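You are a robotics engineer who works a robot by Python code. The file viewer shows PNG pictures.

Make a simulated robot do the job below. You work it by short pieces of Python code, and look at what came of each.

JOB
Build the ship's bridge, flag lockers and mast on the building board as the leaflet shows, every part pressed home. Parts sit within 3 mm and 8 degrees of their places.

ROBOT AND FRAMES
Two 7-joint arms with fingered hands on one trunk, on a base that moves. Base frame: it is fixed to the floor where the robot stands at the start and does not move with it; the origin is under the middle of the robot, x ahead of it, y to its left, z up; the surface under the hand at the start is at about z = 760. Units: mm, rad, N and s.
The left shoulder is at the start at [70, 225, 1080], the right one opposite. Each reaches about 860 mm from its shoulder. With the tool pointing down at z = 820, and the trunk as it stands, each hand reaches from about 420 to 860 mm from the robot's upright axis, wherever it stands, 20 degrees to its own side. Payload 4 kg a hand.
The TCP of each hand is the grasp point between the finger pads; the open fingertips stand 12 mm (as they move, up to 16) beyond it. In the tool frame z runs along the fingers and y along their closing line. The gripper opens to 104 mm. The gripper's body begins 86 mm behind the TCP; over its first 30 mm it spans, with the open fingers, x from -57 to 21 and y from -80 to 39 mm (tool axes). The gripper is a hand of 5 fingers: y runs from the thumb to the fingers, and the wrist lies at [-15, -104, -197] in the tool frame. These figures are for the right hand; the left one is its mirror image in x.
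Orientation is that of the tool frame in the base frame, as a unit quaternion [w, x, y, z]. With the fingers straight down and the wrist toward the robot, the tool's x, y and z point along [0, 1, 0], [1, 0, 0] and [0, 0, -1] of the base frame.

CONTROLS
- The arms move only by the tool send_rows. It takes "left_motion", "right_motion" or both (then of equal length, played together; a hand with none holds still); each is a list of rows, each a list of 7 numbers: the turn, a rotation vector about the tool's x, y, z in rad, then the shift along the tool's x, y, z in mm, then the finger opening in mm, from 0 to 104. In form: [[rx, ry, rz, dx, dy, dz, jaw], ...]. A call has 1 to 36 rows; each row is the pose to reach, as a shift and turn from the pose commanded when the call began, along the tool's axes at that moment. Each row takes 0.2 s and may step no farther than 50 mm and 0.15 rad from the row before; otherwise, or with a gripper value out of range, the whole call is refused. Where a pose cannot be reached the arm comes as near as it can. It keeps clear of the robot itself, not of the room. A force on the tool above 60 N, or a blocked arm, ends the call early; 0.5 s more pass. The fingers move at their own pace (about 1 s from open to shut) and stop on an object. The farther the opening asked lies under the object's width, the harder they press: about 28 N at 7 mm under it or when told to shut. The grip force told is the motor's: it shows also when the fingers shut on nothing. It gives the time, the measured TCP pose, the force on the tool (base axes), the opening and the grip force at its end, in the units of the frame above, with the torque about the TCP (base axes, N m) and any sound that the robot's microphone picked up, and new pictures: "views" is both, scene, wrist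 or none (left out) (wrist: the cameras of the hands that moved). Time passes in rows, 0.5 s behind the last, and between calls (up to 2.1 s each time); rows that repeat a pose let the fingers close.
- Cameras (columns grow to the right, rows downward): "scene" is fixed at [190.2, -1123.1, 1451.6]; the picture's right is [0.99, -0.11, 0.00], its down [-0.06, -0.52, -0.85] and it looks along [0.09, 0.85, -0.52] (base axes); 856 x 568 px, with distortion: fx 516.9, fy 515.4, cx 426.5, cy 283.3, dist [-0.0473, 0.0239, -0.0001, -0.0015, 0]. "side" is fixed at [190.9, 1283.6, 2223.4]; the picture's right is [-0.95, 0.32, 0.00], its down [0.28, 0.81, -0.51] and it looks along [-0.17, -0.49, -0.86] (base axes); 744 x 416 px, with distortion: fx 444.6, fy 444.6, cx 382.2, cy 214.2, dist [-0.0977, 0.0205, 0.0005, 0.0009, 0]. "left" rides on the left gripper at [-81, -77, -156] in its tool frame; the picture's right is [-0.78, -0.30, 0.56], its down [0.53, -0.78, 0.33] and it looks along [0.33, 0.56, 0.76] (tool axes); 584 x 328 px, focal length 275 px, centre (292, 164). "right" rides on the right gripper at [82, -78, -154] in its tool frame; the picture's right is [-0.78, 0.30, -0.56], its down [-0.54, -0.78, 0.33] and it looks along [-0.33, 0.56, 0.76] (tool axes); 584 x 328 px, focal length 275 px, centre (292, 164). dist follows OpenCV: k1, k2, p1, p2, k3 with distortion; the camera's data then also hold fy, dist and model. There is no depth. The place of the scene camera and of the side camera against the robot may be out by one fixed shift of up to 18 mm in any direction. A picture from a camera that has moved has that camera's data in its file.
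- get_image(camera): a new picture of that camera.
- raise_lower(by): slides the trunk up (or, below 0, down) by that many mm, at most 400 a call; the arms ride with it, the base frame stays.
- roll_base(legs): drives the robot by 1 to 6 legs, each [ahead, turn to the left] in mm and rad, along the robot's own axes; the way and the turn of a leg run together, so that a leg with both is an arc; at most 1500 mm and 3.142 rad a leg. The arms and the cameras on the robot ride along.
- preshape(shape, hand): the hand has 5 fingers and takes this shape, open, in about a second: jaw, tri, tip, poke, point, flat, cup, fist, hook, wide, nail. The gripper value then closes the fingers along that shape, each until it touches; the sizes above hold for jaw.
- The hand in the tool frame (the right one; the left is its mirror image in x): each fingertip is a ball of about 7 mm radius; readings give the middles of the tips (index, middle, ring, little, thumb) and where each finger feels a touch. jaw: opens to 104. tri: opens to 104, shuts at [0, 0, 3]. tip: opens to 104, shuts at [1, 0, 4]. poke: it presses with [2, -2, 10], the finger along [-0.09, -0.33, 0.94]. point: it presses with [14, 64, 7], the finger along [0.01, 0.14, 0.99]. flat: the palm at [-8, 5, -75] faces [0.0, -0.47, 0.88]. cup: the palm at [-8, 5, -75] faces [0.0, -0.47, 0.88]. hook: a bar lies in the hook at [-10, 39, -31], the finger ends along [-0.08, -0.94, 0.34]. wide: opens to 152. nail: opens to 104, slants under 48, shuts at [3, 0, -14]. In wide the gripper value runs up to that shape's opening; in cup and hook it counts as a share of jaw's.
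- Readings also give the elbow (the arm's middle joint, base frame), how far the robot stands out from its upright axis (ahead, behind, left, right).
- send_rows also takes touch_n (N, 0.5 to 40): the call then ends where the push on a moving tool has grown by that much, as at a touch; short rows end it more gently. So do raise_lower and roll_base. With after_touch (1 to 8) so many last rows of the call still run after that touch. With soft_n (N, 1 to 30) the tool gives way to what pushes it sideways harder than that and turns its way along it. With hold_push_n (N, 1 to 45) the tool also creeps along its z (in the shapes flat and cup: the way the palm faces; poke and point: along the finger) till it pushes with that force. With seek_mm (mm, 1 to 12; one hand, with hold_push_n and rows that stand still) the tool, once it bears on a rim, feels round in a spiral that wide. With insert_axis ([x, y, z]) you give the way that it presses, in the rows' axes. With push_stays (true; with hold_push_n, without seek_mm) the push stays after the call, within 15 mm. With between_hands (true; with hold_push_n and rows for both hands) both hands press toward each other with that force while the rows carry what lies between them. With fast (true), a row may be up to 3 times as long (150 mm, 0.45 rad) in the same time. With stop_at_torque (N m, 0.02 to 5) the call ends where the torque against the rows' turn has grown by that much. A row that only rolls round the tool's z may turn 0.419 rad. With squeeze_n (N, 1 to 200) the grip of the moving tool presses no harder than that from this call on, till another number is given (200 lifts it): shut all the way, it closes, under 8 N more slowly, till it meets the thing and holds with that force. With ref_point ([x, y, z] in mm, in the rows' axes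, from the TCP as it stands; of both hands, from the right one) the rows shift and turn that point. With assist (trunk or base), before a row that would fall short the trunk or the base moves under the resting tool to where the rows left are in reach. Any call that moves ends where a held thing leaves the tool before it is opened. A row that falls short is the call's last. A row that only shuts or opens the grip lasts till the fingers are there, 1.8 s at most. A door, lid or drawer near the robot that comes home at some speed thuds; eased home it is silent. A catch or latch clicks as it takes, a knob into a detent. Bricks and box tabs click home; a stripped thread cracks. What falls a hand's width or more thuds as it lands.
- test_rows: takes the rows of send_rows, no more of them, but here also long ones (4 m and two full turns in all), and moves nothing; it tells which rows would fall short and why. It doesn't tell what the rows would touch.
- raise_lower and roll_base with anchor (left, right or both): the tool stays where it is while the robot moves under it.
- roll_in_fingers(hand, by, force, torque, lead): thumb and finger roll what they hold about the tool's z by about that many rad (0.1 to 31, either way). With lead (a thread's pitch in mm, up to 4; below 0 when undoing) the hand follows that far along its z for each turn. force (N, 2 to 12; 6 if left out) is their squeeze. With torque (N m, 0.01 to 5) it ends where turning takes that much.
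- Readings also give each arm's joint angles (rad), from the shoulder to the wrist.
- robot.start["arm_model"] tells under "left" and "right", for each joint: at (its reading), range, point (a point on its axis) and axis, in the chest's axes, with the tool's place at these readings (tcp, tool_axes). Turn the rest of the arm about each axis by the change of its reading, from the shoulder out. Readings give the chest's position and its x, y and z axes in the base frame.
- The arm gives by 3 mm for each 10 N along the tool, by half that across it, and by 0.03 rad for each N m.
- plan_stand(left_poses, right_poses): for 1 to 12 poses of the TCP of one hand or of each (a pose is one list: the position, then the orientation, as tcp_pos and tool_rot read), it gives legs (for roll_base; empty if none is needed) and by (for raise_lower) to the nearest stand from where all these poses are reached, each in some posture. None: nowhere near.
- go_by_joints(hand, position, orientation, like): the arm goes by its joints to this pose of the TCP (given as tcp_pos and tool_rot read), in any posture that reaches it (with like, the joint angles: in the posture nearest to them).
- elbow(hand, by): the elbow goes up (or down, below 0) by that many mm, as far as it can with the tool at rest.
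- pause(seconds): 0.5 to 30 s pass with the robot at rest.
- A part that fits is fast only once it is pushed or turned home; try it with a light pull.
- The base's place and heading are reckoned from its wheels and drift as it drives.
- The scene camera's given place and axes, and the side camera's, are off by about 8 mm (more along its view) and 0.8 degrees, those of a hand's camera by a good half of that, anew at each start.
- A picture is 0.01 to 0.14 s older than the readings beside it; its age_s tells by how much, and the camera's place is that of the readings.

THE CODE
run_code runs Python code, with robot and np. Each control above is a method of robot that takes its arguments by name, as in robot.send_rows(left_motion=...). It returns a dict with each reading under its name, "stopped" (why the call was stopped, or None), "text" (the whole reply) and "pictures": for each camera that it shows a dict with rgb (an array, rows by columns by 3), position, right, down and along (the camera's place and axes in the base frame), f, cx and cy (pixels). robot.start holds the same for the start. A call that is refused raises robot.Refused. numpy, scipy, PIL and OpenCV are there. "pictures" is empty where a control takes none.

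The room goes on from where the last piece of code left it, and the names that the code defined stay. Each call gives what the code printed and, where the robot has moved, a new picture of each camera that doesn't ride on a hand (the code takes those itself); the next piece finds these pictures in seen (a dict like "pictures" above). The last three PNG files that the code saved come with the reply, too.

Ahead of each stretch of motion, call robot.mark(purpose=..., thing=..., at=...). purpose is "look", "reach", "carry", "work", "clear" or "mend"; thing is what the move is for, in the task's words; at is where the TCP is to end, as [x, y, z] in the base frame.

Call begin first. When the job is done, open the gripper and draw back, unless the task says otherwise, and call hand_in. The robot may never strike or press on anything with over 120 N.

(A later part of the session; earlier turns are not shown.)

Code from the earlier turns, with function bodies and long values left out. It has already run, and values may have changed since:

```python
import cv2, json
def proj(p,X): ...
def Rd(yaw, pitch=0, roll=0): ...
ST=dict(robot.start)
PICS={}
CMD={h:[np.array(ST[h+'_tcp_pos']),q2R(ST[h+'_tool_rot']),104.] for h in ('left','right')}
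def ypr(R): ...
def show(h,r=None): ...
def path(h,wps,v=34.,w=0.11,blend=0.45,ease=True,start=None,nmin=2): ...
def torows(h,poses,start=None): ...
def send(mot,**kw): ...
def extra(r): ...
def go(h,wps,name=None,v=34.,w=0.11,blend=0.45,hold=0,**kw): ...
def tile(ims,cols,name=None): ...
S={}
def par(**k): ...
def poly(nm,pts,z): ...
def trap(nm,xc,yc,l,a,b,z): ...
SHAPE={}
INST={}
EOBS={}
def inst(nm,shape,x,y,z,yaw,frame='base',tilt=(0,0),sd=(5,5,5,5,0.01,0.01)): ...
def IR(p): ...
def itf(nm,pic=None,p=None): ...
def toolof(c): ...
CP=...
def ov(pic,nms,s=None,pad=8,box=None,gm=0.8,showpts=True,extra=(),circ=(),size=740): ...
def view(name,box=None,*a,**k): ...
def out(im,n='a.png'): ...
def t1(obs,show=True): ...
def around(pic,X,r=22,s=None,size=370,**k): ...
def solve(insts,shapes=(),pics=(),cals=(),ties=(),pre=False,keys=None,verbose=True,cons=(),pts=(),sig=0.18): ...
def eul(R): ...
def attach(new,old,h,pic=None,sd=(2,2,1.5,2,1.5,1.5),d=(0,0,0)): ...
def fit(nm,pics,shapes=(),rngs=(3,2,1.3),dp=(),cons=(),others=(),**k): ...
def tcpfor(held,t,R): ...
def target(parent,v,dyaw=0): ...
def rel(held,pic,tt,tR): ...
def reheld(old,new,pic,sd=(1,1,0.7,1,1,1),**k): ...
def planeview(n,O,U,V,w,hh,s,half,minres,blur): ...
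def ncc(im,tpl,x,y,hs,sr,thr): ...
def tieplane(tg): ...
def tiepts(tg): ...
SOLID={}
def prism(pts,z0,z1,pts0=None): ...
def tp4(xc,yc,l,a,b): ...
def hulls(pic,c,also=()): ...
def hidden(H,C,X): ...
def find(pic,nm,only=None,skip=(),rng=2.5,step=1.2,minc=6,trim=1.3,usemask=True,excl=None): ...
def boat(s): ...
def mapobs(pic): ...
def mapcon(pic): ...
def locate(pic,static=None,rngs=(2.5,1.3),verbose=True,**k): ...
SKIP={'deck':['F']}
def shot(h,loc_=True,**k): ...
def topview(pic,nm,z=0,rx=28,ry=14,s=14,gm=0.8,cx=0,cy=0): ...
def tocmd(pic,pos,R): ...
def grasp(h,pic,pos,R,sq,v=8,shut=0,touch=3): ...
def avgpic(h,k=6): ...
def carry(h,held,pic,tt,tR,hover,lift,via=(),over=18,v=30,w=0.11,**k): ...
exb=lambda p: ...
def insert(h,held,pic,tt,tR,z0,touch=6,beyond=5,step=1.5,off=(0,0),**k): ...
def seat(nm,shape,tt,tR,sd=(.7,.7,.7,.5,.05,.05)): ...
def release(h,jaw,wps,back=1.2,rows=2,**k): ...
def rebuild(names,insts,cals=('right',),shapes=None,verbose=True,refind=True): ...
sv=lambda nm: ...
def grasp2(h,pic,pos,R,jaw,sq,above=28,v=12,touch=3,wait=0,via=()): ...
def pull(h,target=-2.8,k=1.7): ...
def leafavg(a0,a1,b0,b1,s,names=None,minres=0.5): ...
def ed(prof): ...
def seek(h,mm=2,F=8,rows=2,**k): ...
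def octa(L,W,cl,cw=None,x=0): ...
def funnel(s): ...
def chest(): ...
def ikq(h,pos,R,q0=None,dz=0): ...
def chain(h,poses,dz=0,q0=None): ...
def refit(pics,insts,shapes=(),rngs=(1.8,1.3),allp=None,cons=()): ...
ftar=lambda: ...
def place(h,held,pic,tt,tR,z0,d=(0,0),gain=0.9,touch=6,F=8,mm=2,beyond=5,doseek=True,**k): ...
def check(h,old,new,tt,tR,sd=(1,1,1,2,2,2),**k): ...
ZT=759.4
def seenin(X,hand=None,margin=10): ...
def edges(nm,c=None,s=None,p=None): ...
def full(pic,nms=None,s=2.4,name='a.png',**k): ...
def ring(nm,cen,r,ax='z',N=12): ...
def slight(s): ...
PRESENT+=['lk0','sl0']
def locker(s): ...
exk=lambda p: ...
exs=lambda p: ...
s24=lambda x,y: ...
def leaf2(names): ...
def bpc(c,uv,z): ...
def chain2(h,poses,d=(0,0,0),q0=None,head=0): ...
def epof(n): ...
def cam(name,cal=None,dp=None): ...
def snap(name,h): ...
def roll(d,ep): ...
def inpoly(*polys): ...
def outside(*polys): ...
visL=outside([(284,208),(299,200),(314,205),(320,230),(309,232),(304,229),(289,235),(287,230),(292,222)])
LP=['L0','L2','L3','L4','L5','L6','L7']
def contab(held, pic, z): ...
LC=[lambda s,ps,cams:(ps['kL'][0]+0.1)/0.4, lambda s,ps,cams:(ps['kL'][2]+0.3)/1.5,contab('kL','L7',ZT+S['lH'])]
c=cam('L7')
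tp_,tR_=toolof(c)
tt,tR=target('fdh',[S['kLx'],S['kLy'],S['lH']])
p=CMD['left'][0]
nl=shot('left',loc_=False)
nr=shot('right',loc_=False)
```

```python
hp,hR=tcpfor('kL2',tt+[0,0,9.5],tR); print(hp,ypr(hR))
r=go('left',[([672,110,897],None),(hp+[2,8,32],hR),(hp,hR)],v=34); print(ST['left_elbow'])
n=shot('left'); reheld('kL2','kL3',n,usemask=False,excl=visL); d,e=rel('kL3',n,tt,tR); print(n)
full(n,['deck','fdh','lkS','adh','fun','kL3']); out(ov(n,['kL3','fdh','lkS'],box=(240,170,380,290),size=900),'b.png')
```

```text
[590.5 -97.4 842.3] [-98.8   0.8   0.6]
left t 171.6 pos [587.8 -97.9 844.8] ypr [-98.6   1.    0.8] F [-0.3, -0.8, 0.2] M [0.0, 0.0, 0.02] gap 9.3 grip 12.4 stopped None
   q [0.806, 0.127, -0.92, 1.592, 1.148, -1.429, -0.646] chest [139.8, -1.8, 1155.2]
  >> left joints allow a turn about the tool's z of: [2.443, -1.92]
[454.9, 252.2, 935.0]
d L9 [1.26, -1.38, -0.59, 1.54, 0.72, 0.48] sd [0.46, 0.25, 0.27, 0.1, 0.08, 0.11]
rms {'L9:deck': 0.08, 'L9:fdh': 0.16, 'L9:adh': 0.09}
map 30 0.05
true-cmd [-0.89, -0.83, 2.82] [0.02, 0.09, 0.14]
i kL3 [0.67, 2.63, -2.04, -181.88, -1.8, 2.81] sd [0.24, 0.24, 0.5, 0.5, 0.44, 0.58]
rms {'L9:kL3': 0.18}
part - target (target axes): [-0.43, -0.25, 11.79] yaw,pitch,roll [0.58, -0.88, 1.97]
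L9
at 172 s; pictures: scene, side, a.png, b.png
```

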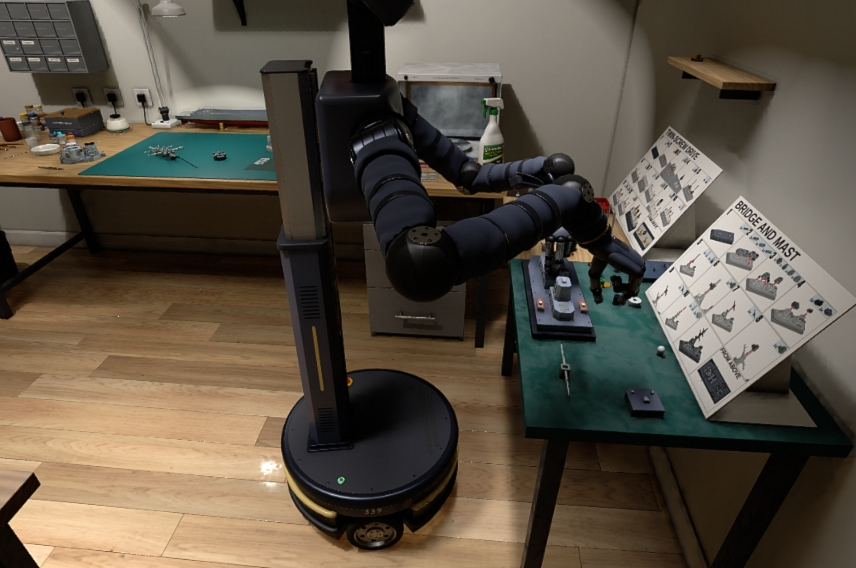

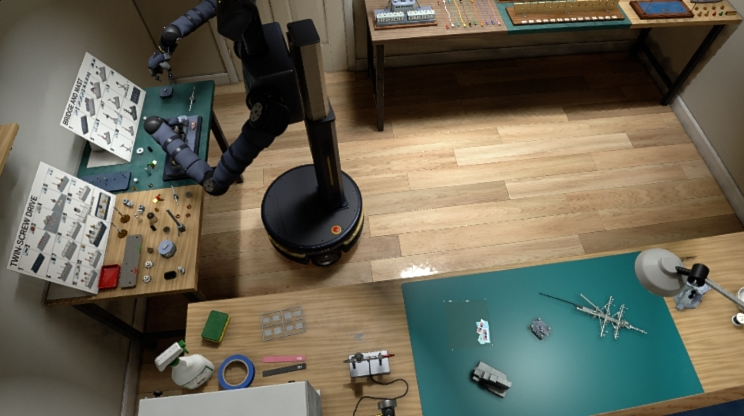

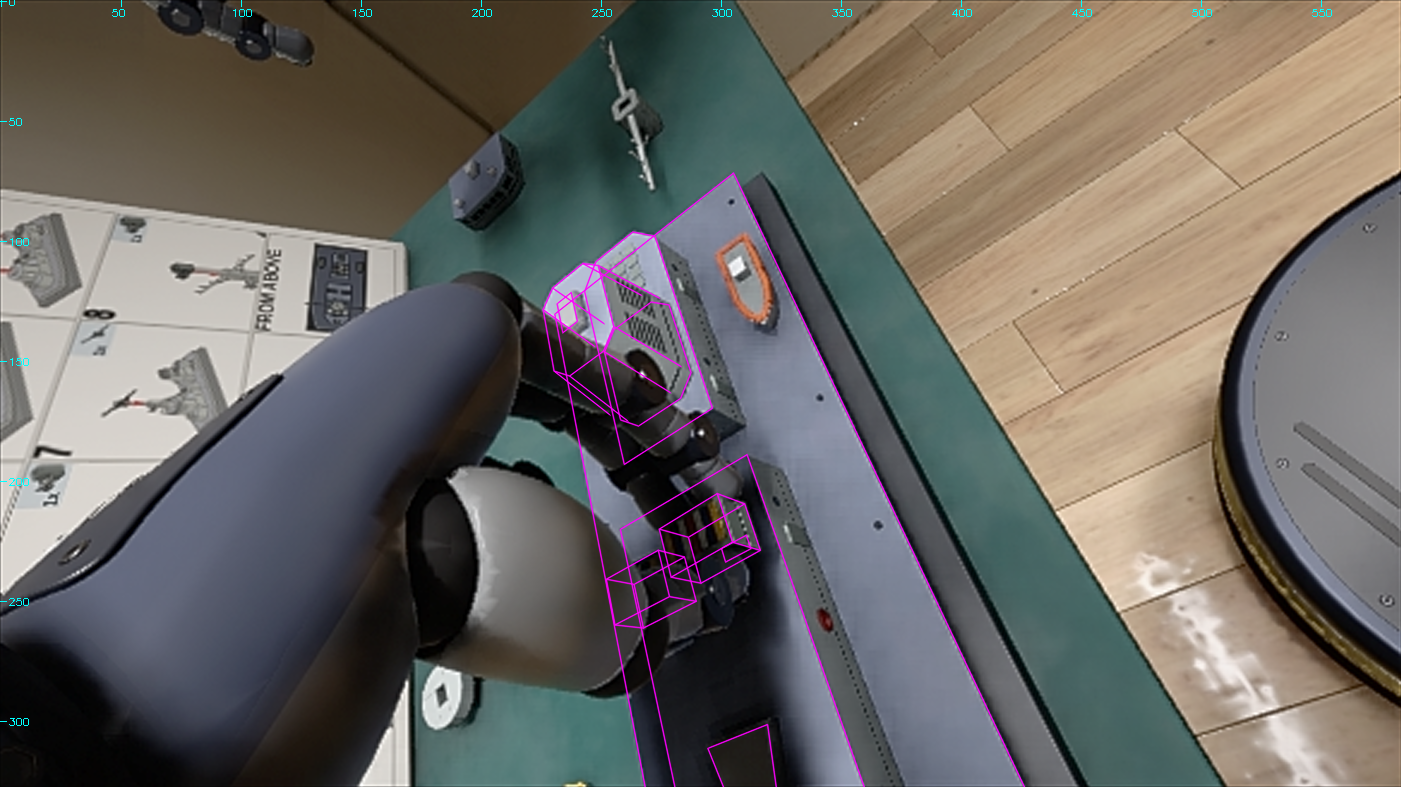

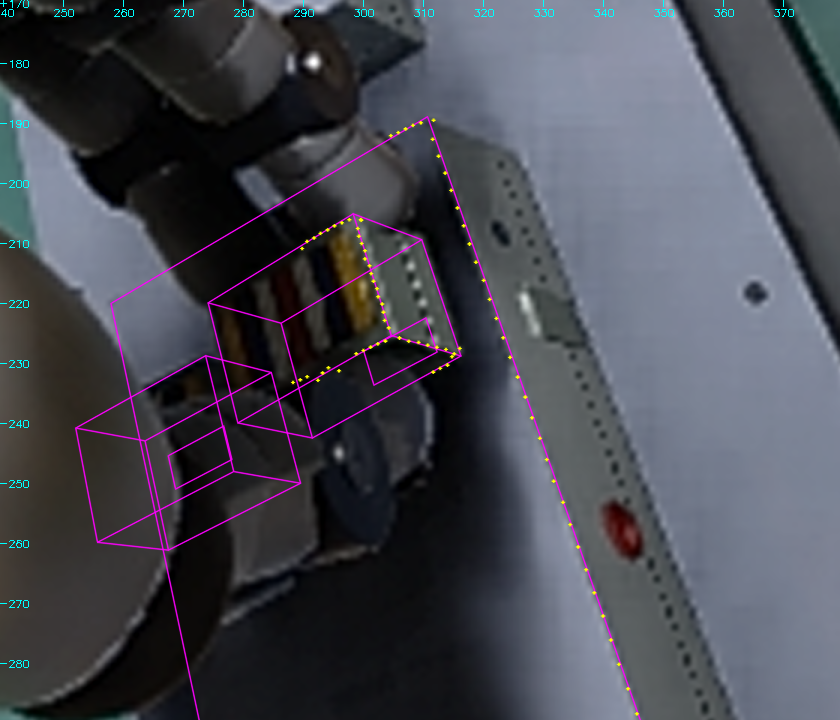

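```python
PICS['L9']['present']=[p for p in PICS['L9']['present'] if p!='kL']; PICS['L8']['present']=[p for p in PICS['L8']['present'] if p!='kL']; PRESENT.remove('kL')
bx=(270,195,325,245)
tile([ov('L8',['kL2'],box=bx,size=620,gm=0.6),ov('L9',['kL2'],box=bx,size=620,gm=0.6),view('L8',bx,11,gm=0.6),view('L9',bx,11,gm=0.6)],2,'a.png')
```

```text
at 172 s; pictures: a.png
```

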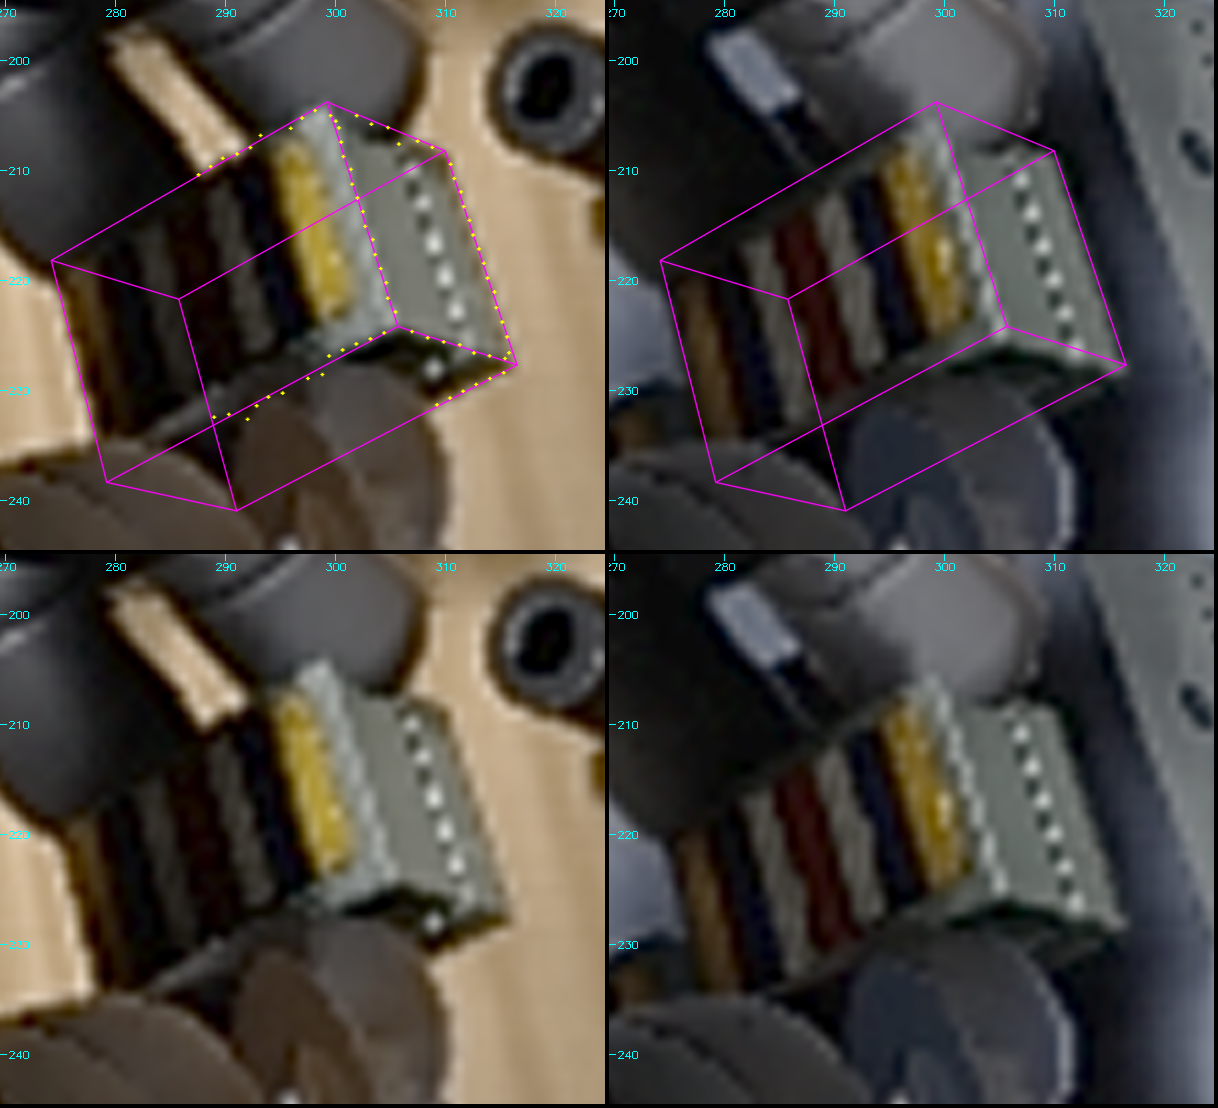

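```python
I=INST['kL2']; INST['kL3']=dict(I,p=I['p']+[-.6,0,0,0,0,0],p0=I['p']+[-.6,0,0.3,0,0,0],sd=np.array([1,.4,.4,1,1,1]))
print({k:len(v) for k,v in EOBS[('L9','kL3')].items()})
c=cam('L9'); print({k:np.round(proj(c,[(a+b)/2])[0]).tolist() for k,(a,b) in edges('kL3',c).items()})
fit('kL3',['L9'],usemask=False,excl=visL,rngs=(1.2,1.0)); d,e=rel('kL3','L9',tt,tR)
out(ov('L9',['kL3'],box=bx,size=700,gm=0.6),'a.png')
```

```text
{'t0': 15, 't1': 12, 't3': 8, 'f0': 1, 'f1': 4, 'v0': 1, 'v1': 7}
{'t0': [303.0, 215.0], 't1': [292.0, 232.0], 't2': [277.0, 229.0], 't3': [287.0, 212.0], 'f0': [313.0, 219.0], 'f1': [304.0, 235.0], 'f2': [289.0, 232.0], 'f3': [298.0, 216.0], 'v0': [305.0, 207.0], 'v1': [312.0, 227.0], 'v2': [286.0, 240.0], 'v3': [280.0, 221.0]}
i kL3 [0.51, 1.75, -1.36, -182.61, -1.12, -0.08] sd [0.16, 0.15, 0.32, 0.37, 0.37, 0.32]
rms {'L9:kL3': 0.13}
part - target (target axes): [-0.3, 0.65, 12.46] yaw,pitch,roll [-0.15, -0.21, -0.93]
at 172 s; pictures: a.png
```

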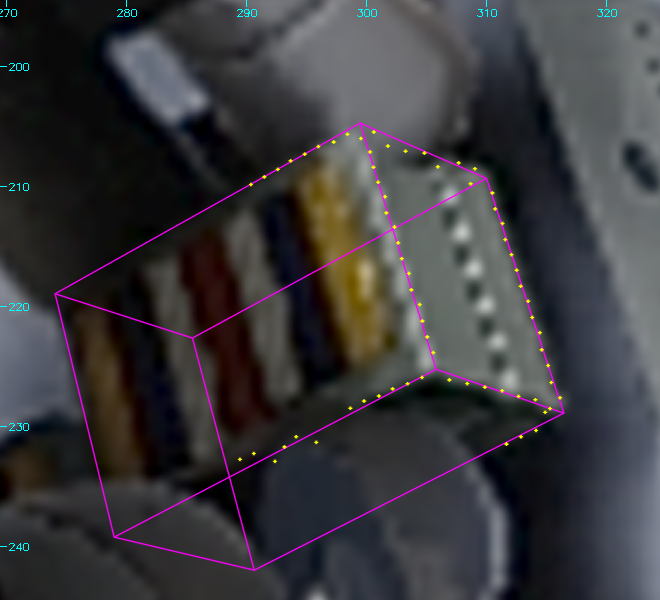

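```python
robot.mark(purpose='work',thing='second flag locker',at=tt.round().tolist())
r=place('left','kL3','L9',tt,tR,7,d,doseek=False)
n=shot('left',verbose=False); reheld('kL3','kL4',n,usemask=False,excl=visL,rngs=(1.5,1.0)); d,e=rel('kL4',n,tt,tR)
out(ov(n,['kL4','fdh'],box=(255,175,345,260),size=800,gm=0.6),'a.png')
```

```text
left t 173.6 pos [590.7 -98.2 831.9] ypr [-98.3   1.3  -0.1] F [0.6, -2.5, 4.5] M [0.01, -0.02, -0.01] gap 9.4 grip 11.8 stopped None
   q [0.789, 0.126, -0.925, 1.56, 1.147, -1.407, -0.667] chest [139.3, -1.8, 1155.3]
  >> left joints allow a turn about the tool's z of: [1.92, -1.745]
  >> heard: snap
by the readings the part is -0.4 above its seat
i kL4 [1.04, 2.05, -1.4, -182.82, -1.83, -1.88] sd [0.22, 0.22, 0.48, 0.36, 0.35, 0.32]
rms {'L10:kL4': 0.12}
part - target (target axes): [-1.19, -0.86, -1.75] yaw,pitch,roll [0.07, -0.65, -1.88]
at 174 s; pictures: scene, side, a.png
```

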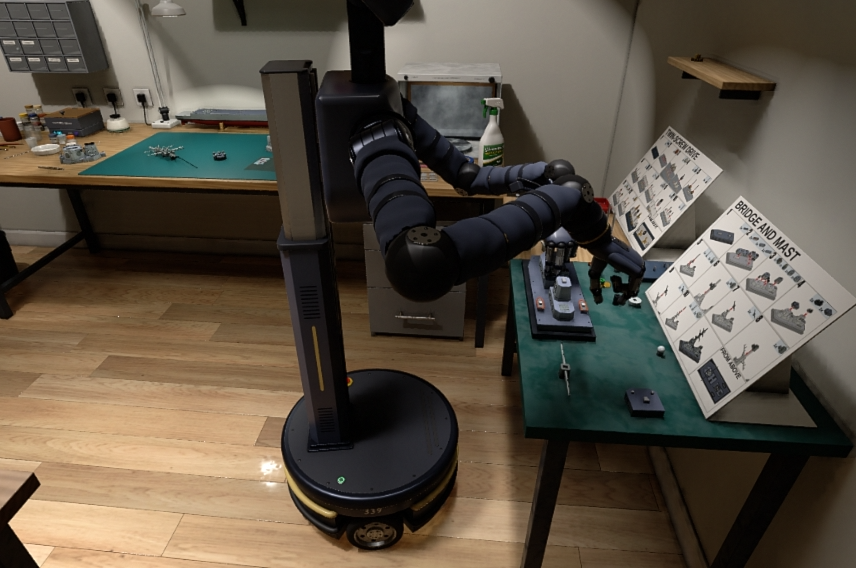

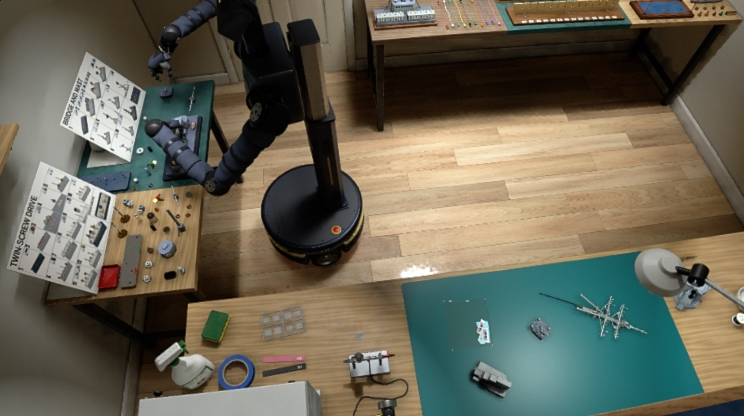

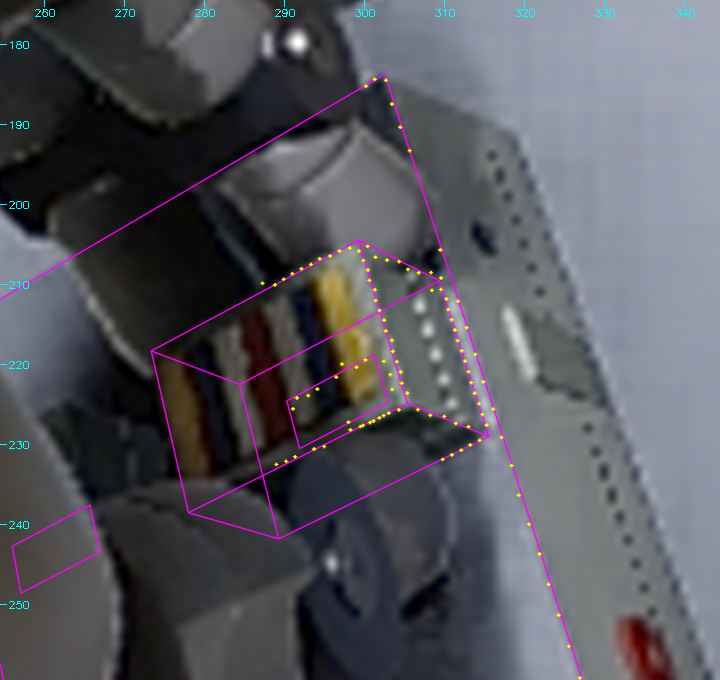

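```python
r=pull('left',-2.6)
seat('lkP','lock',tt,tR); INST['lkP']['mark']=False; SKIP['fdh'].append('L'); print(PRESENT)
X=[709.5,356.9,780]; ps=seenin(X); print(ps)
tile([around(p,X,42,size=460) for p in ps[:6]],3,'a.png')
```

```text
left t 174.5 pos [590.9 -96.7 831.9] F [-0.3, -3.3, -0.6] mean [-0.21, -3.12, -0.89] M [0.02, -0.04, 0.0] gap 9.3 grip 12.0
['deck', 'fdh', 'boatP', 'boatS', 'adh', 'fun', 'lkS', 'sl', 'lkP']
['L8', 'L4', 'L2', 'L3', 'L0', 'R37', 'R36']
at 175 s; pictures: scene, side, a.png
```

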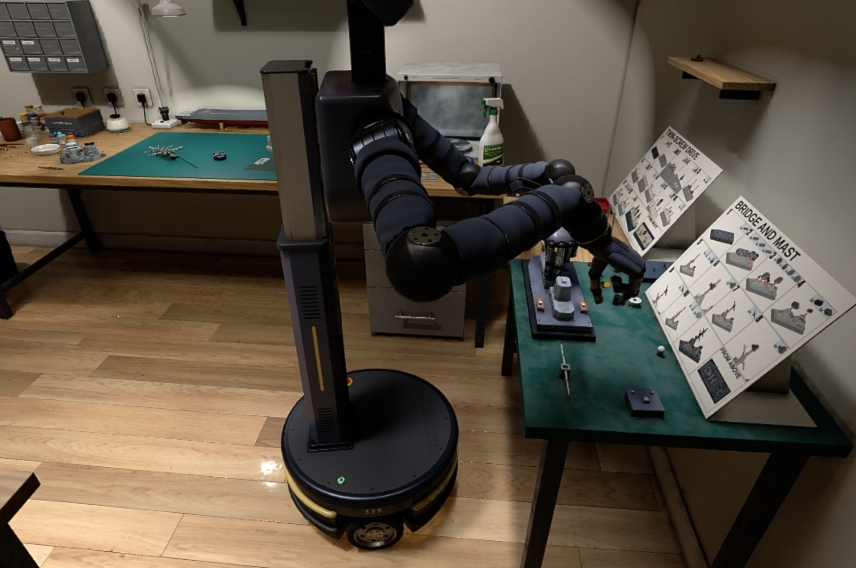

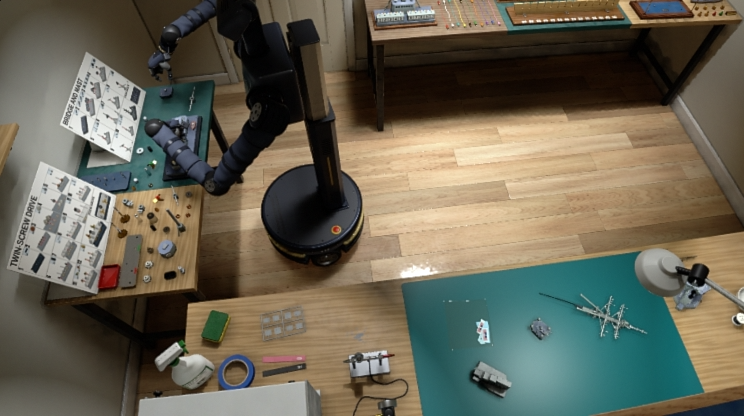

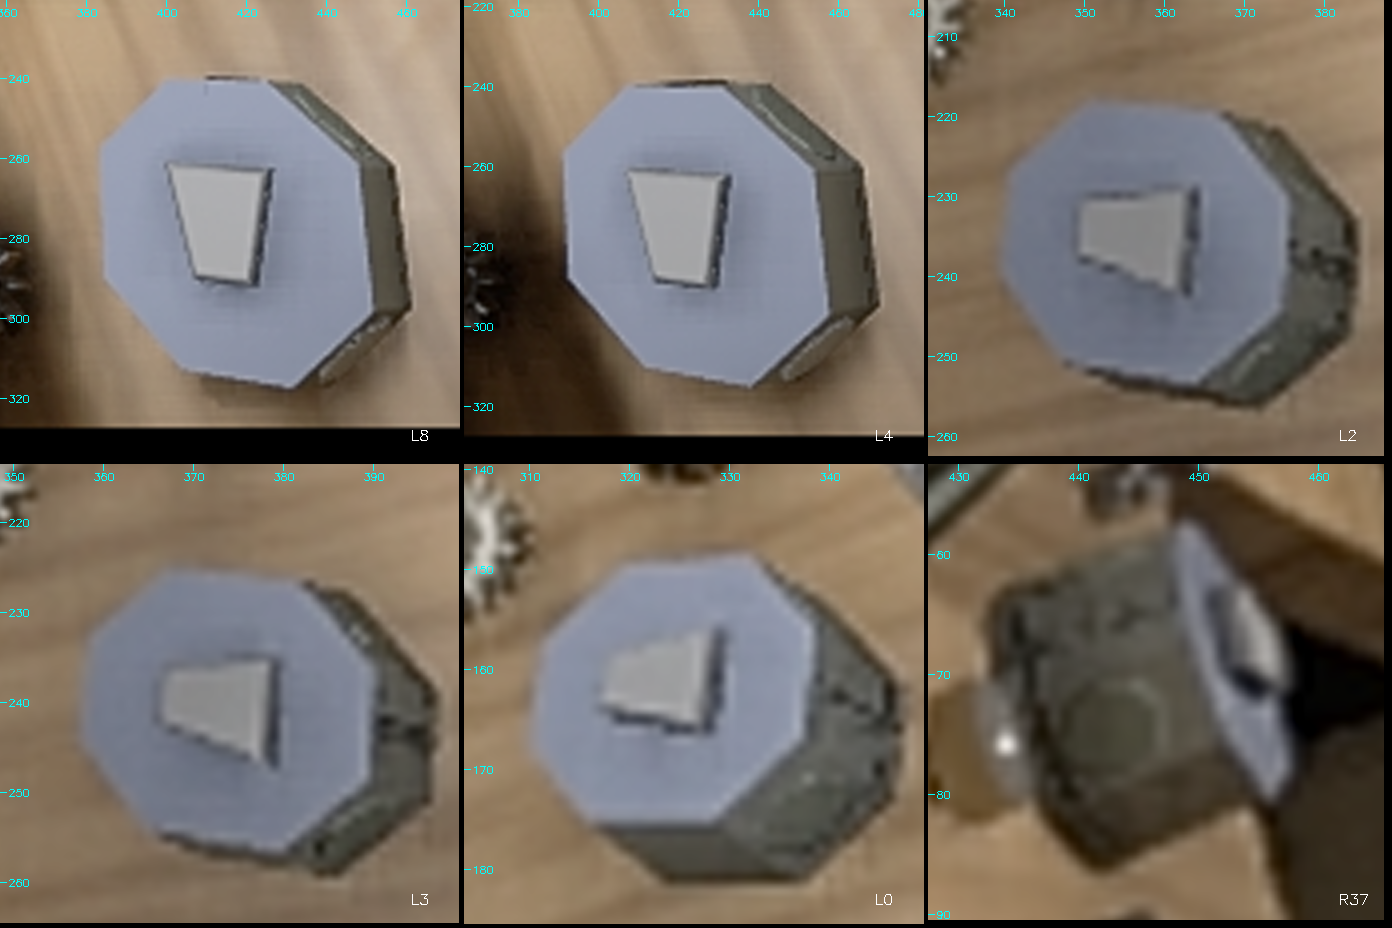

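```python
r=pull('left',-2.8,k=1.4)
A=t1({'L8':(384,257),'L4':(391.5,257.5),'L3':(385.5,226)},True) if 0 else None
k=[t1({'L8':a,'L2':b}) for a,b in [((400.3,261.8),(362,229)),((424.5,263),(361.3,242)),((421,291),(349.3,238)),((407.5,289),(349.4,230.5))]]
c_=[t1({'L8':a,'L2':b}) for a,b in [((399,240.5),(375.5,229.5)),((448,261),(364.5,253)),((452,298),(348,250.5)),((383.5,257.5),(367,220))]]
```

```text
left t 175.4 pos [589.8 -97.8 832.2] F [0.1, -2.1, -4.0] mean [0.09, -3.0, -4.17] M [0.0, 0.0, 0.02] gap 9.1 grip 11.6
[708.9 343.4 801.3] err 0.39
[693.1 353.1 801. ] err 0.07
[707.6 368.  798.4] err 0.59
[716.2 362.4 800.1] err 0.41
[701.2 327.4 793.7] err 0.28
[679.2 358.7 791.3] err 0.57
[693.3 380.8 790.7] err 0.5
[720.4 332.3 793.1] err 0.44
at 175 s; pictures: scene, side
```

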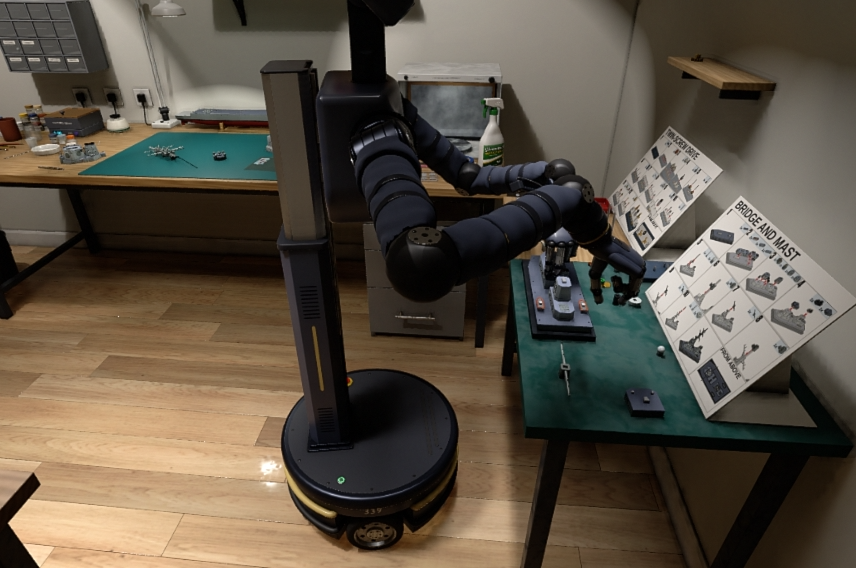

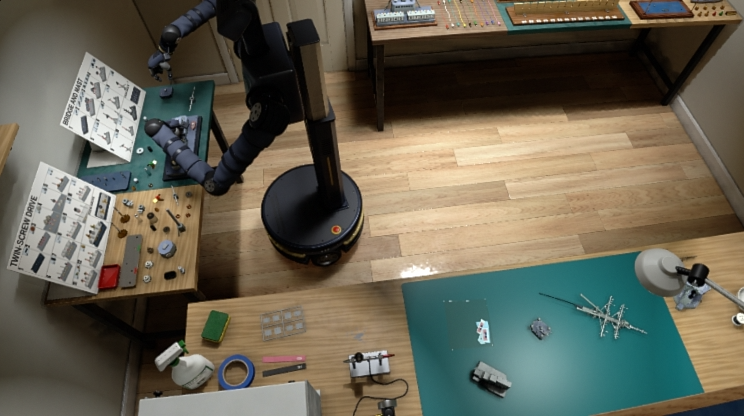

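```python
par(wL=54,wW=50,wcl=14,wcw=14,wBL=57,wBW=53,wBc=15,wH=(34,2),kWx=0,kWl=20,kWa=18,kWb=10,kWh=(5.6,.5))
def tower(s):
    T=octa(s['wL'],s['wW'],s['wcl'],s['wcw']); B=octa(s['wBL'],s['wBW'],s['wBc'])
    return {**poly('t',T,0),**trap('W',s['kWx'],0,s['kWl'],s['kWa'],s['kWb'],s['kWh']),**poly('f',B,-s['wH']),**{f's{i}':(np.r_[T[i],0],np.r_[B[i],-s['wH']+6]) for i in range(8)}}
SHAPE['tow']=tower
SOLID['tow']=lambda s:[np.r_[prism(octa(s['wL'],s['wW'],s['wcl'],s['wcw']),-s['wH'],0,octa(s['wBL'],s['wBW'],s['wBc'])),[(x,y,-s['wH']+6) for x,y in octa(s['wBL'],s['wBW'],s['wBc'])]]]
inst('tow0','tow',706.5,356.7,793.5,57)
TP=['L8','L4','L2','L3','L0']
ontab=lambda nm,H:(lambda s,ps,cams:(ps[nm][2]-s[H]-ZT)/0.3)
fit('tow0',TP,['wL','wW','wcl','wcw','kWx','kWl','kWa','kWb','kWh'],only=['t','W'],rngs=(3,2,1.3))
fit('tow0',TP,['wL','wW','wcl','wcw','kWx','kWl','kWa','kWb','kWh','wBL','wBW','wBc','wH'],rngs=(2,1.3),cons=[ontab('tow0','wH')])
tile([ov(p,['tow0'],size=460) for p in TP+['R37']],3,'a.png')
```

```text
i tow0 [706.92, 356.63, 793.24, 57.21, -0.0, -0.0] sd [0.03, 0.02, 0.1, 0.11, 0.01, 0.01]
wL=56.0(0.1) wW=50.1(0.1) wcl=15.0(0.1) wcw=15.0(0.1) kWx=-0.1(0.0) kWl=20.0(0.1) kWa=17.9(0.1) kWb=9.4(0.1) kWh=5.0(0.1) 
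rms {'L8:tow0': 0.08, 'L4:tow0': 0.08, 'L2:tow0': 0.1, 'L3:tow0': 0.11, 'L0:tow0': 0.11}
i tow0 [706.93, 356.61, 793.22, 57.27, 0.0, -0.0] sd [0.03, 0.02, 0.09, 0.07, 0.01, 0.01]
wL=56.0(0.1) wW=50.2(0.1) wcl=15.1(0.1) wcw=15.0(0.1) kWx=-0.1(0.0) kWl=20.0(0.1) kWa=17.9(0.1) kWb=9.4(0.1) kWh=5.0(0.1) wBL=61.0(0.1) wBW=54.9(0.1) wBc=16.7(0.1) wH=34.1(0.2) 
rms {'L8:tow0': 0.1, 'L4:tow0': 0.09, 'L2:tow0': 0.11, 'L3:tow0': 0.11, 'L0:tow0': 0.12}
at 175 s; pictures: a.png
```

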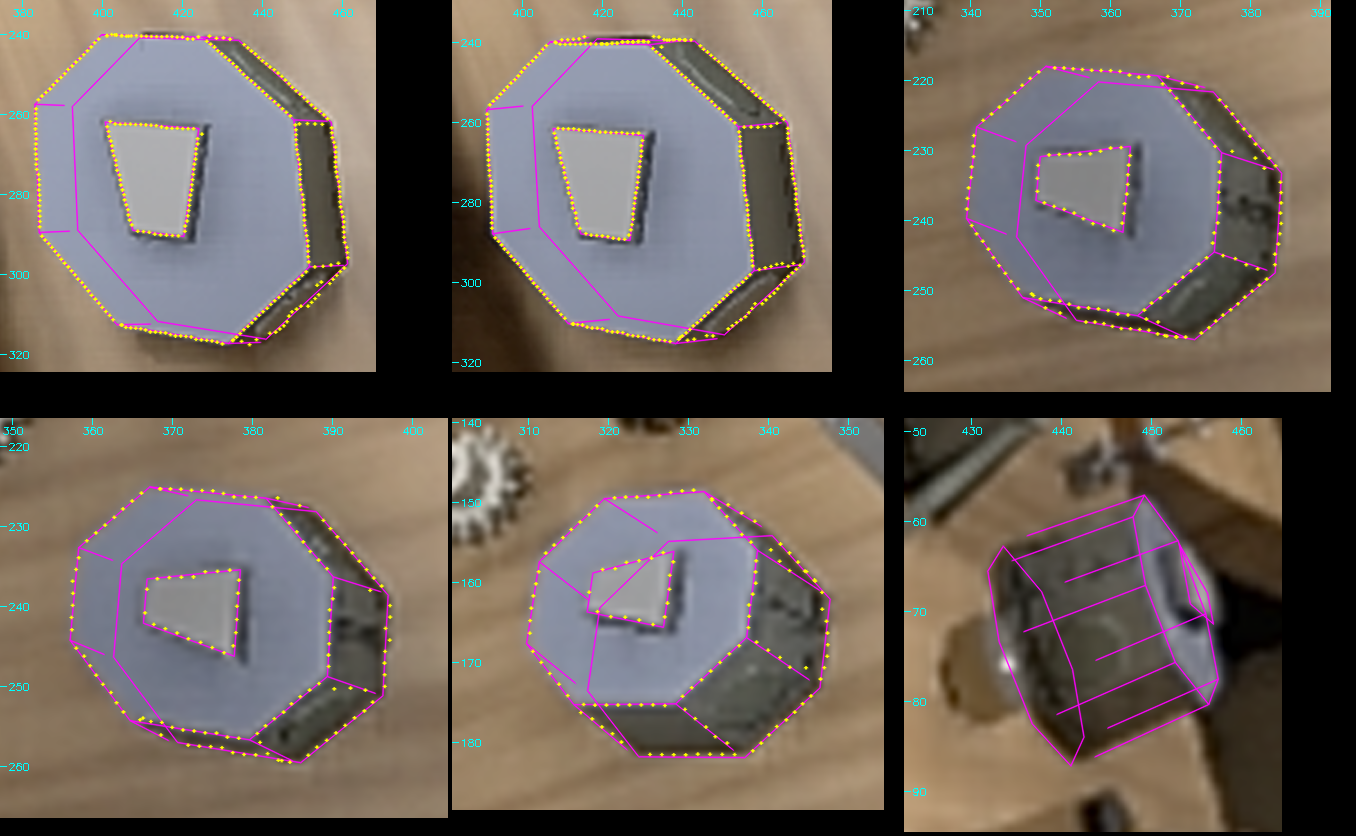

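```python
t,R=itf('tow0'); gR=Rd(eul(R)[0]-90); gp=t+[0,0,-9]
robot.mark(purpose='clear',thing='second flag locker',at=[592,-98,880])
p,Rc,_=CMD['left']; p=p-[0,0,2.2]
psA=[(p,Rc,26)]*2+path('left',[(p+[0,0,60],Rc,26),([690,150,945],Rd(-65),50),(gp+[4,-10,158],gR,70),(gp+[0,0,48],gR,70)],start=[p,Rc,26],v=36)
print(len(psA),robot.test_rows(left_motion=torows('left',psA))['text'][:60])
r=send({'left':psA[:5]}) if 0 else None
robot.mark(purpose='reach',thing='tower',at=gp.round().tolist())
r=send({'left':psA}); show('left'); extra(r); print(ST['left_elbow'])
PRESENT.append('tow0'); n=shot('left'); fit('tow0',TP+[n],dp=[n],cons=[mapcon(n),ontab('tow0','wH')],rngs=(2,1.3)); print(n); full(n,['tow0'])
```

```text
22 every row is in reach
left fingertips at the last pose, as n
left t 180.3 pos [704.9 360.1 834.5] ypr [-32.6  -0.3   0. ] F [0.3, -0.1, -0.1] M [0.01, 0.01, -0.02] gap 72.0 grip 0.0 stopped None
   q [0.471, 0.874, -0.305, 1.58, 1.175, -1.204, -0.38] chest [139.8, -1.4, 1155.2]
  >> left joints allow a turn about the tool's z of: [2.443, -1.92]
[322.0, 475.5, 969.3]
d L11 [-1.26, 1.09, -1.23, -0.95, -0.92, -1.14] sd [0.51, 0.42, 0.31, 0.05, 0.13, 0.15]
rms {'L11:tow0': 0.09}
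map 57 0.06
true-cmd [-1.92, 0.81, 1.08] [-0.06, -0.2, 0.07]
i tow0 [706.91, 356.61, 793.28, 57.25, 0.01, -0.0] sd [0.02, 0.01, 0.07, 0.05, 0.01, 0.01]
d L11 [-1.21, 0.98, -1.25, -0.93, -0.92, -1.09] sd [0.52, 0.43, 0.31, 0.05, 0.14, 0.16]
rms {'L8:tow0': 0.09, 'L4:tow0': 0.08, 'L2:tow0': 0.1, 'L3:tow0': 0.1, 'L0:tow0': 0.11, 'L11:tow0': 0.09}
L11
at 180 s; pictures: scene, side, a.png
```

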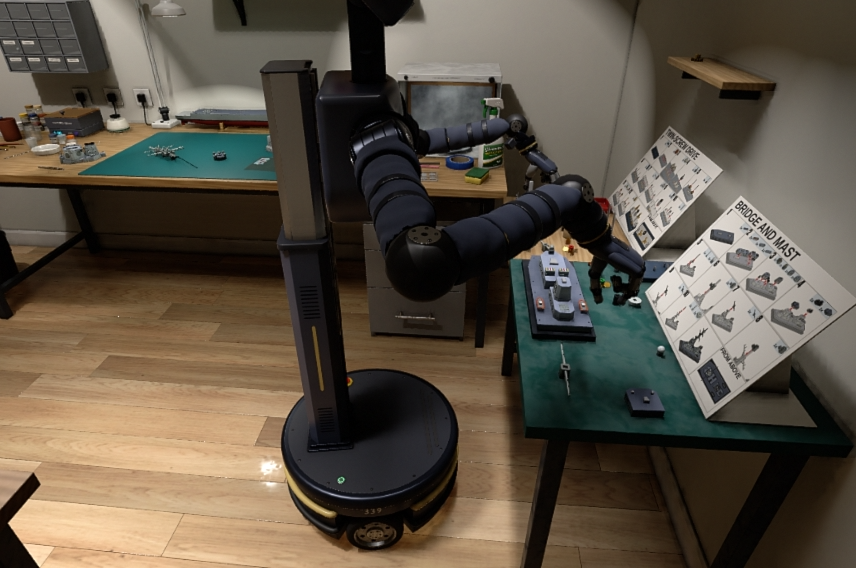

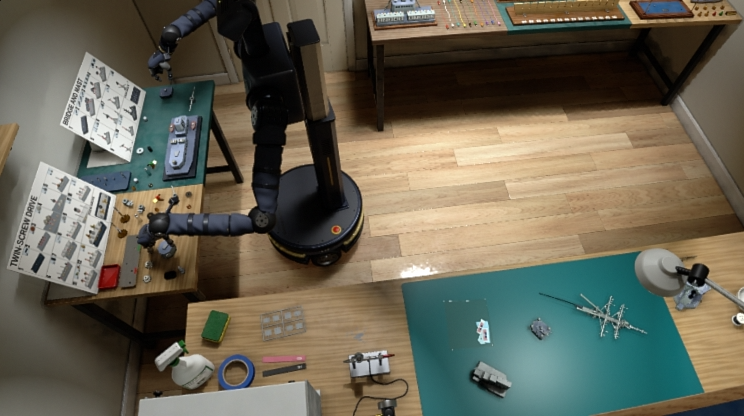

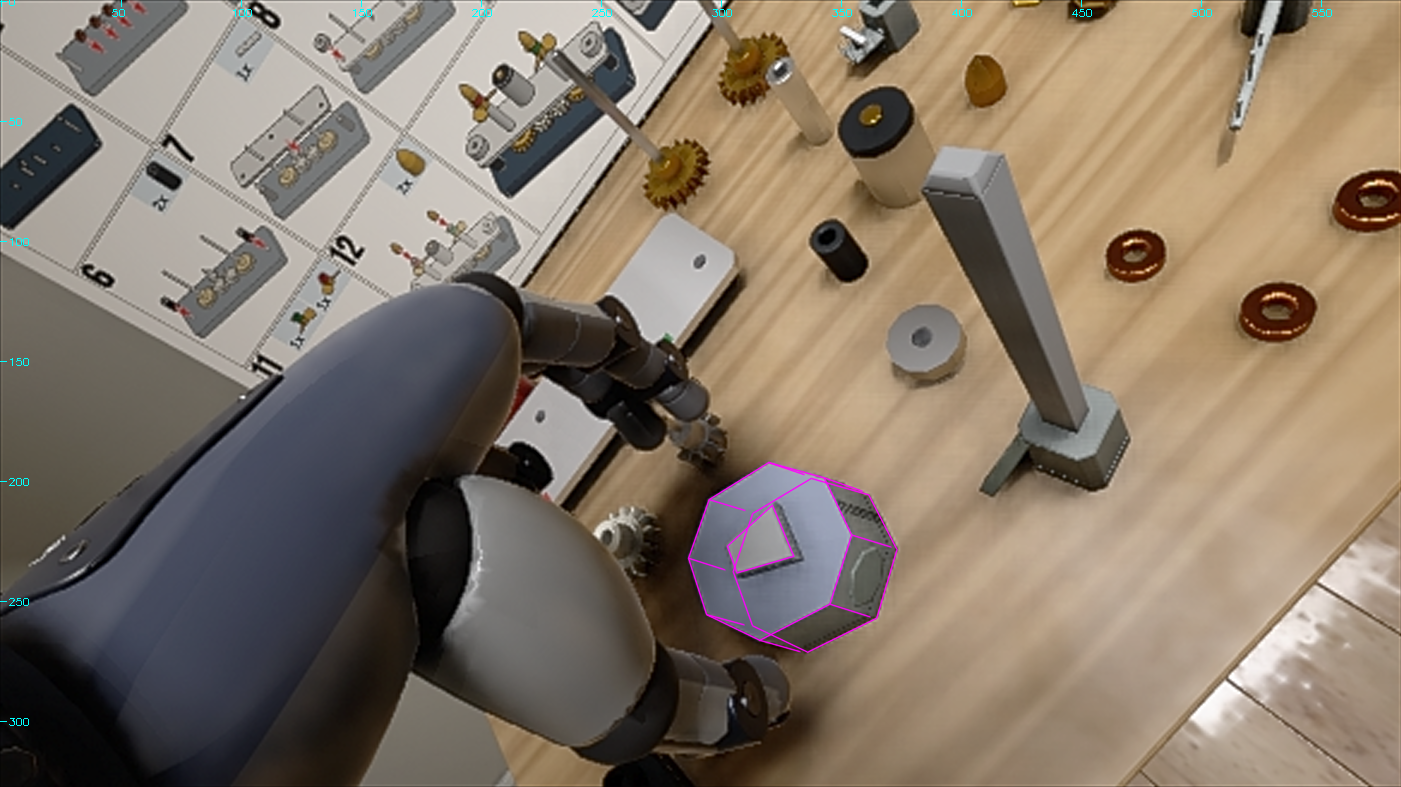

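```python
G=t1({'L5':(484,209),'L6':(515,127.5)}); t,R=itf('tow0'); print('gear in tower axes',R.T@(G-t))
gR=Rd(eul(R)[0]-90); gp=t+[0,0,-9]
if abs((R.T@(G-t))[1])>62:
    r=grasp2('left','L11',gp,gR,66,20,above=24,wait=1)
    n=shot('left',static=['deck']); attach('wL','tow0','left',n); PRESENT.remove('tow0'); PICS[n]['present']=list(PRESENT); fit('wL',[n]); print(n,itf('wL',cam(n))[0],eul(itf('wL',cam(n))[1]))
    full(n,['wL'])
```

```text
[771.6 339.4 796. ] err 0.19
gear in tower axes [ 20.6 -63.7   2.7]
left t 184.6 pos [706.9 357.9 786.4] ypr [-32.6  -0.2   0.1] F [0.0, 0.0, -0.3] M [-0.01, -0.05, 0.0] gap 42.2 grip 19.8 stopped None
   q [0.422, 0.831, -0.326, 1.508, 1.15, -1.114, -0.445] chest [139.8, -1.2, 1155.5]
  >> left joints allow a turn about the tool's z of: [2.269, -3.84]
tips [[-9.0, 28.2, 3.9], [8.5, 27.1, 3.5], [25.0, -7.1, -60.7], [35.7, -6.6, -67.0], [-0.5, -32.8, 2.7]] touch [[-8.8, 24.6, 4.0], [9.0, 22.9, 3.4], None, None, [0.5, -28.7, 3.2]]
d L12 [-0.1, -0.23, 0.1, -0.48, -0.12, -0.14] sd [0.75, 0.73, 0.64, 0.3, 0.31, 0.32]
rms {}
map 48 0.05
true-cmd [-1.84, 0.31, 2.77] [-0.04, -0.42, 0.15]
i wL [-1.96, 0.07, 7.69, 90.66, 1.19, 0.04] sd [0.08, 0.08, 0.21, 0.11, 0.1, 0.09]
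rms {'L12:wL': 0.15}
L12 [705.4 357.2 793.6] [57.9  1.1  0.3]
at 185 s; pictures: scene, side, a.png
```

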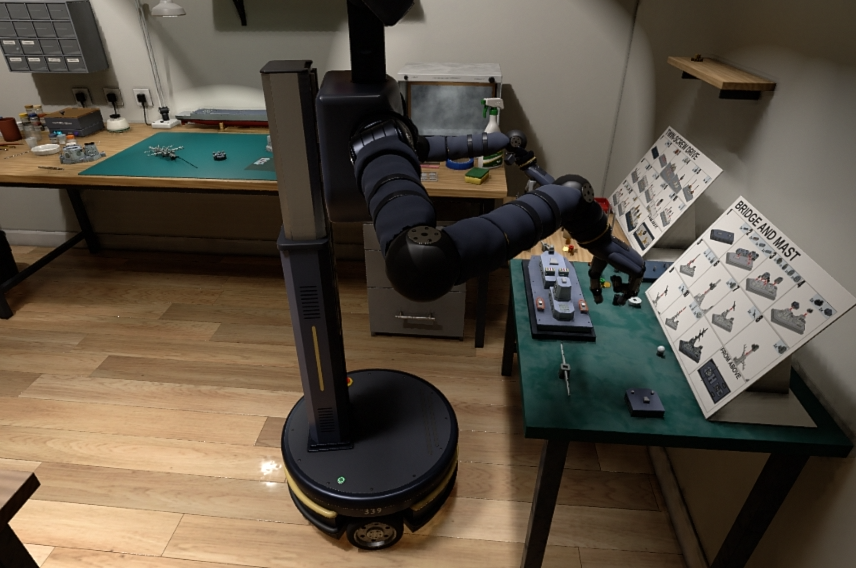

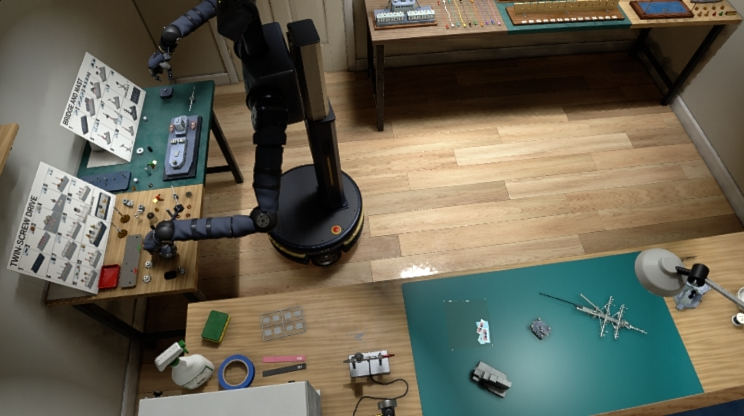

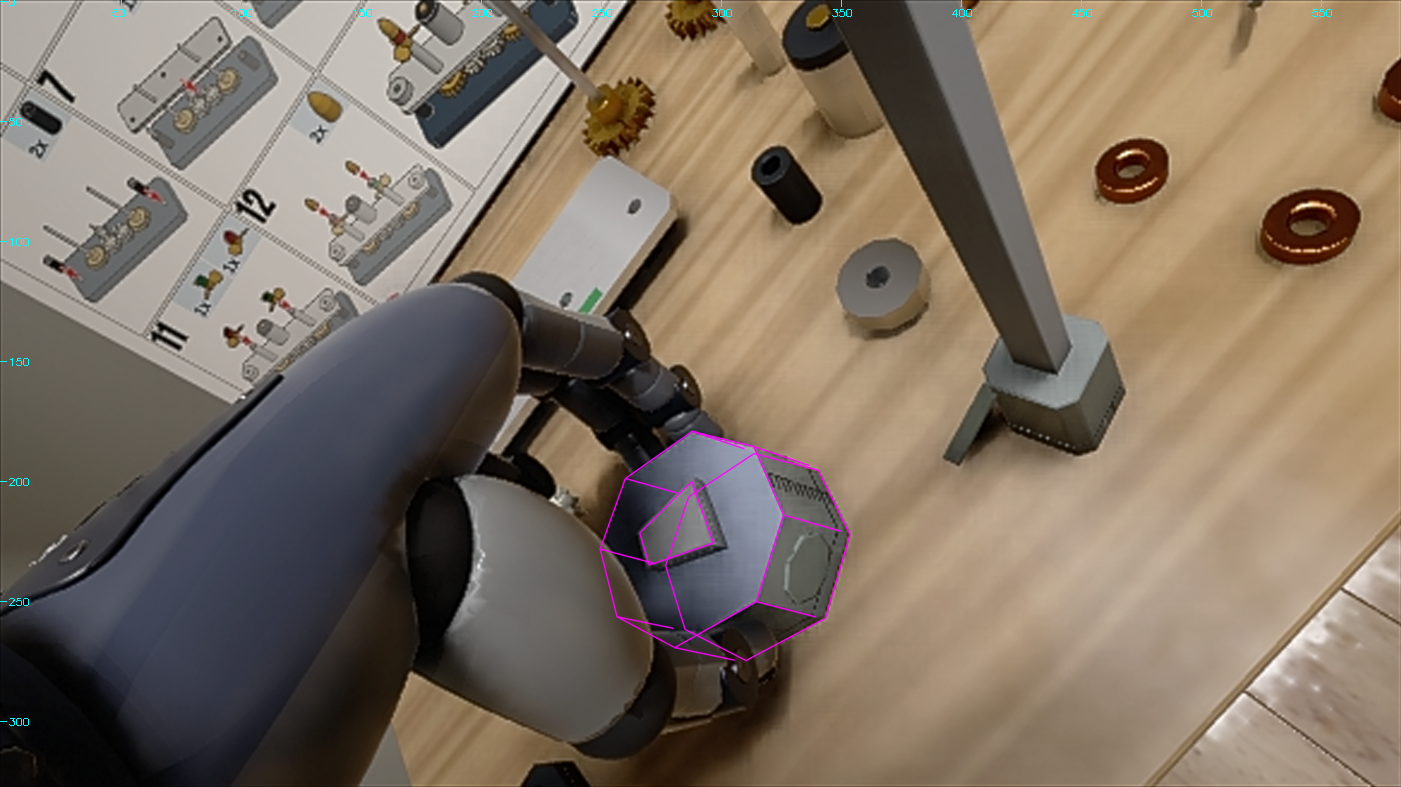

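```python
tt,tR=target('fdh',[S['kTx'],0,S['wH']])
robot.mark(purpose='carry',thing='tower',at=tt.round().tolist())
hp,hR=tcpfor('wL',tt+[0,0,9],tR); print(hp,ypr(hR)); p=CMD['left'][0]
wp=[(p+[0,0,60],None),(p+[16,-22,160],None),([690,170,945],Rd(-22)),(hp+[3,12,40],hR),(hp,hR)]
print(robot.test_rows(left_motion=torows('left',path('left',wp,v=36)))['text'][:60])
r=go('left',wp,v=36); print(ST['left_elbow'])
PRESENT.append('wL'); n=shot('left'); reheld('wL','wL2',n); d,e=rel('wL2',n,tt,tR); print(n)
full(n,['deck','fdh','lkS','lkP','sl','adh','fun','wL2'])
```

```text
[621.3 -43.4 852.9] [-11.8  -0.    1.2]
every row is in reach
left fingertips at the last pose, as n
left t 188.9 pos [620.3 -43.4 856.8] ypr [-11.6  -0.2   1.2] F [0.7, -0.3, 0.1] M [-0.01, 0.03, 0.02] gap 42.4 grip 20.2 stopped None
   q [0.819, 0.192, -1.121, 1.909, 0.298, -1.712, 1.007] chest [139.9, -1.5, 1155.8]
  >> left joints allow a turn about the tool's z of: [4.014, -0.524]
[452.9, 269.9, 939.1]
d L13 [0.89, -1.79, -0.57, -0.33, 1.52, 0.09] sd [0.38, 0.22, 0.24, 0.06, 0.09, 0.09]
rms {'L13:deck': 0.06, 'L13:fdh': 0.05, 'L13:adh': 0.06}
map 84 0.04
true-cmd [-1.41, 0.32, 3.4] [0.08, -0.26, -0.09]
i wL2 [-1.95, 0.49, 7.84, 90.12, 1.44, 0.15] sd [0.08, 0.08, 0.21, 0.12, 0.11, 0.09]
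rms {'L13:wL2': 0.13}
part - target (target axes): [0.48, 1.41, 12.57] yaw,pitch,roll [-0.45, 0.35, 0.38]
L13
at 189 s; pictures: scene, side, a.png
```

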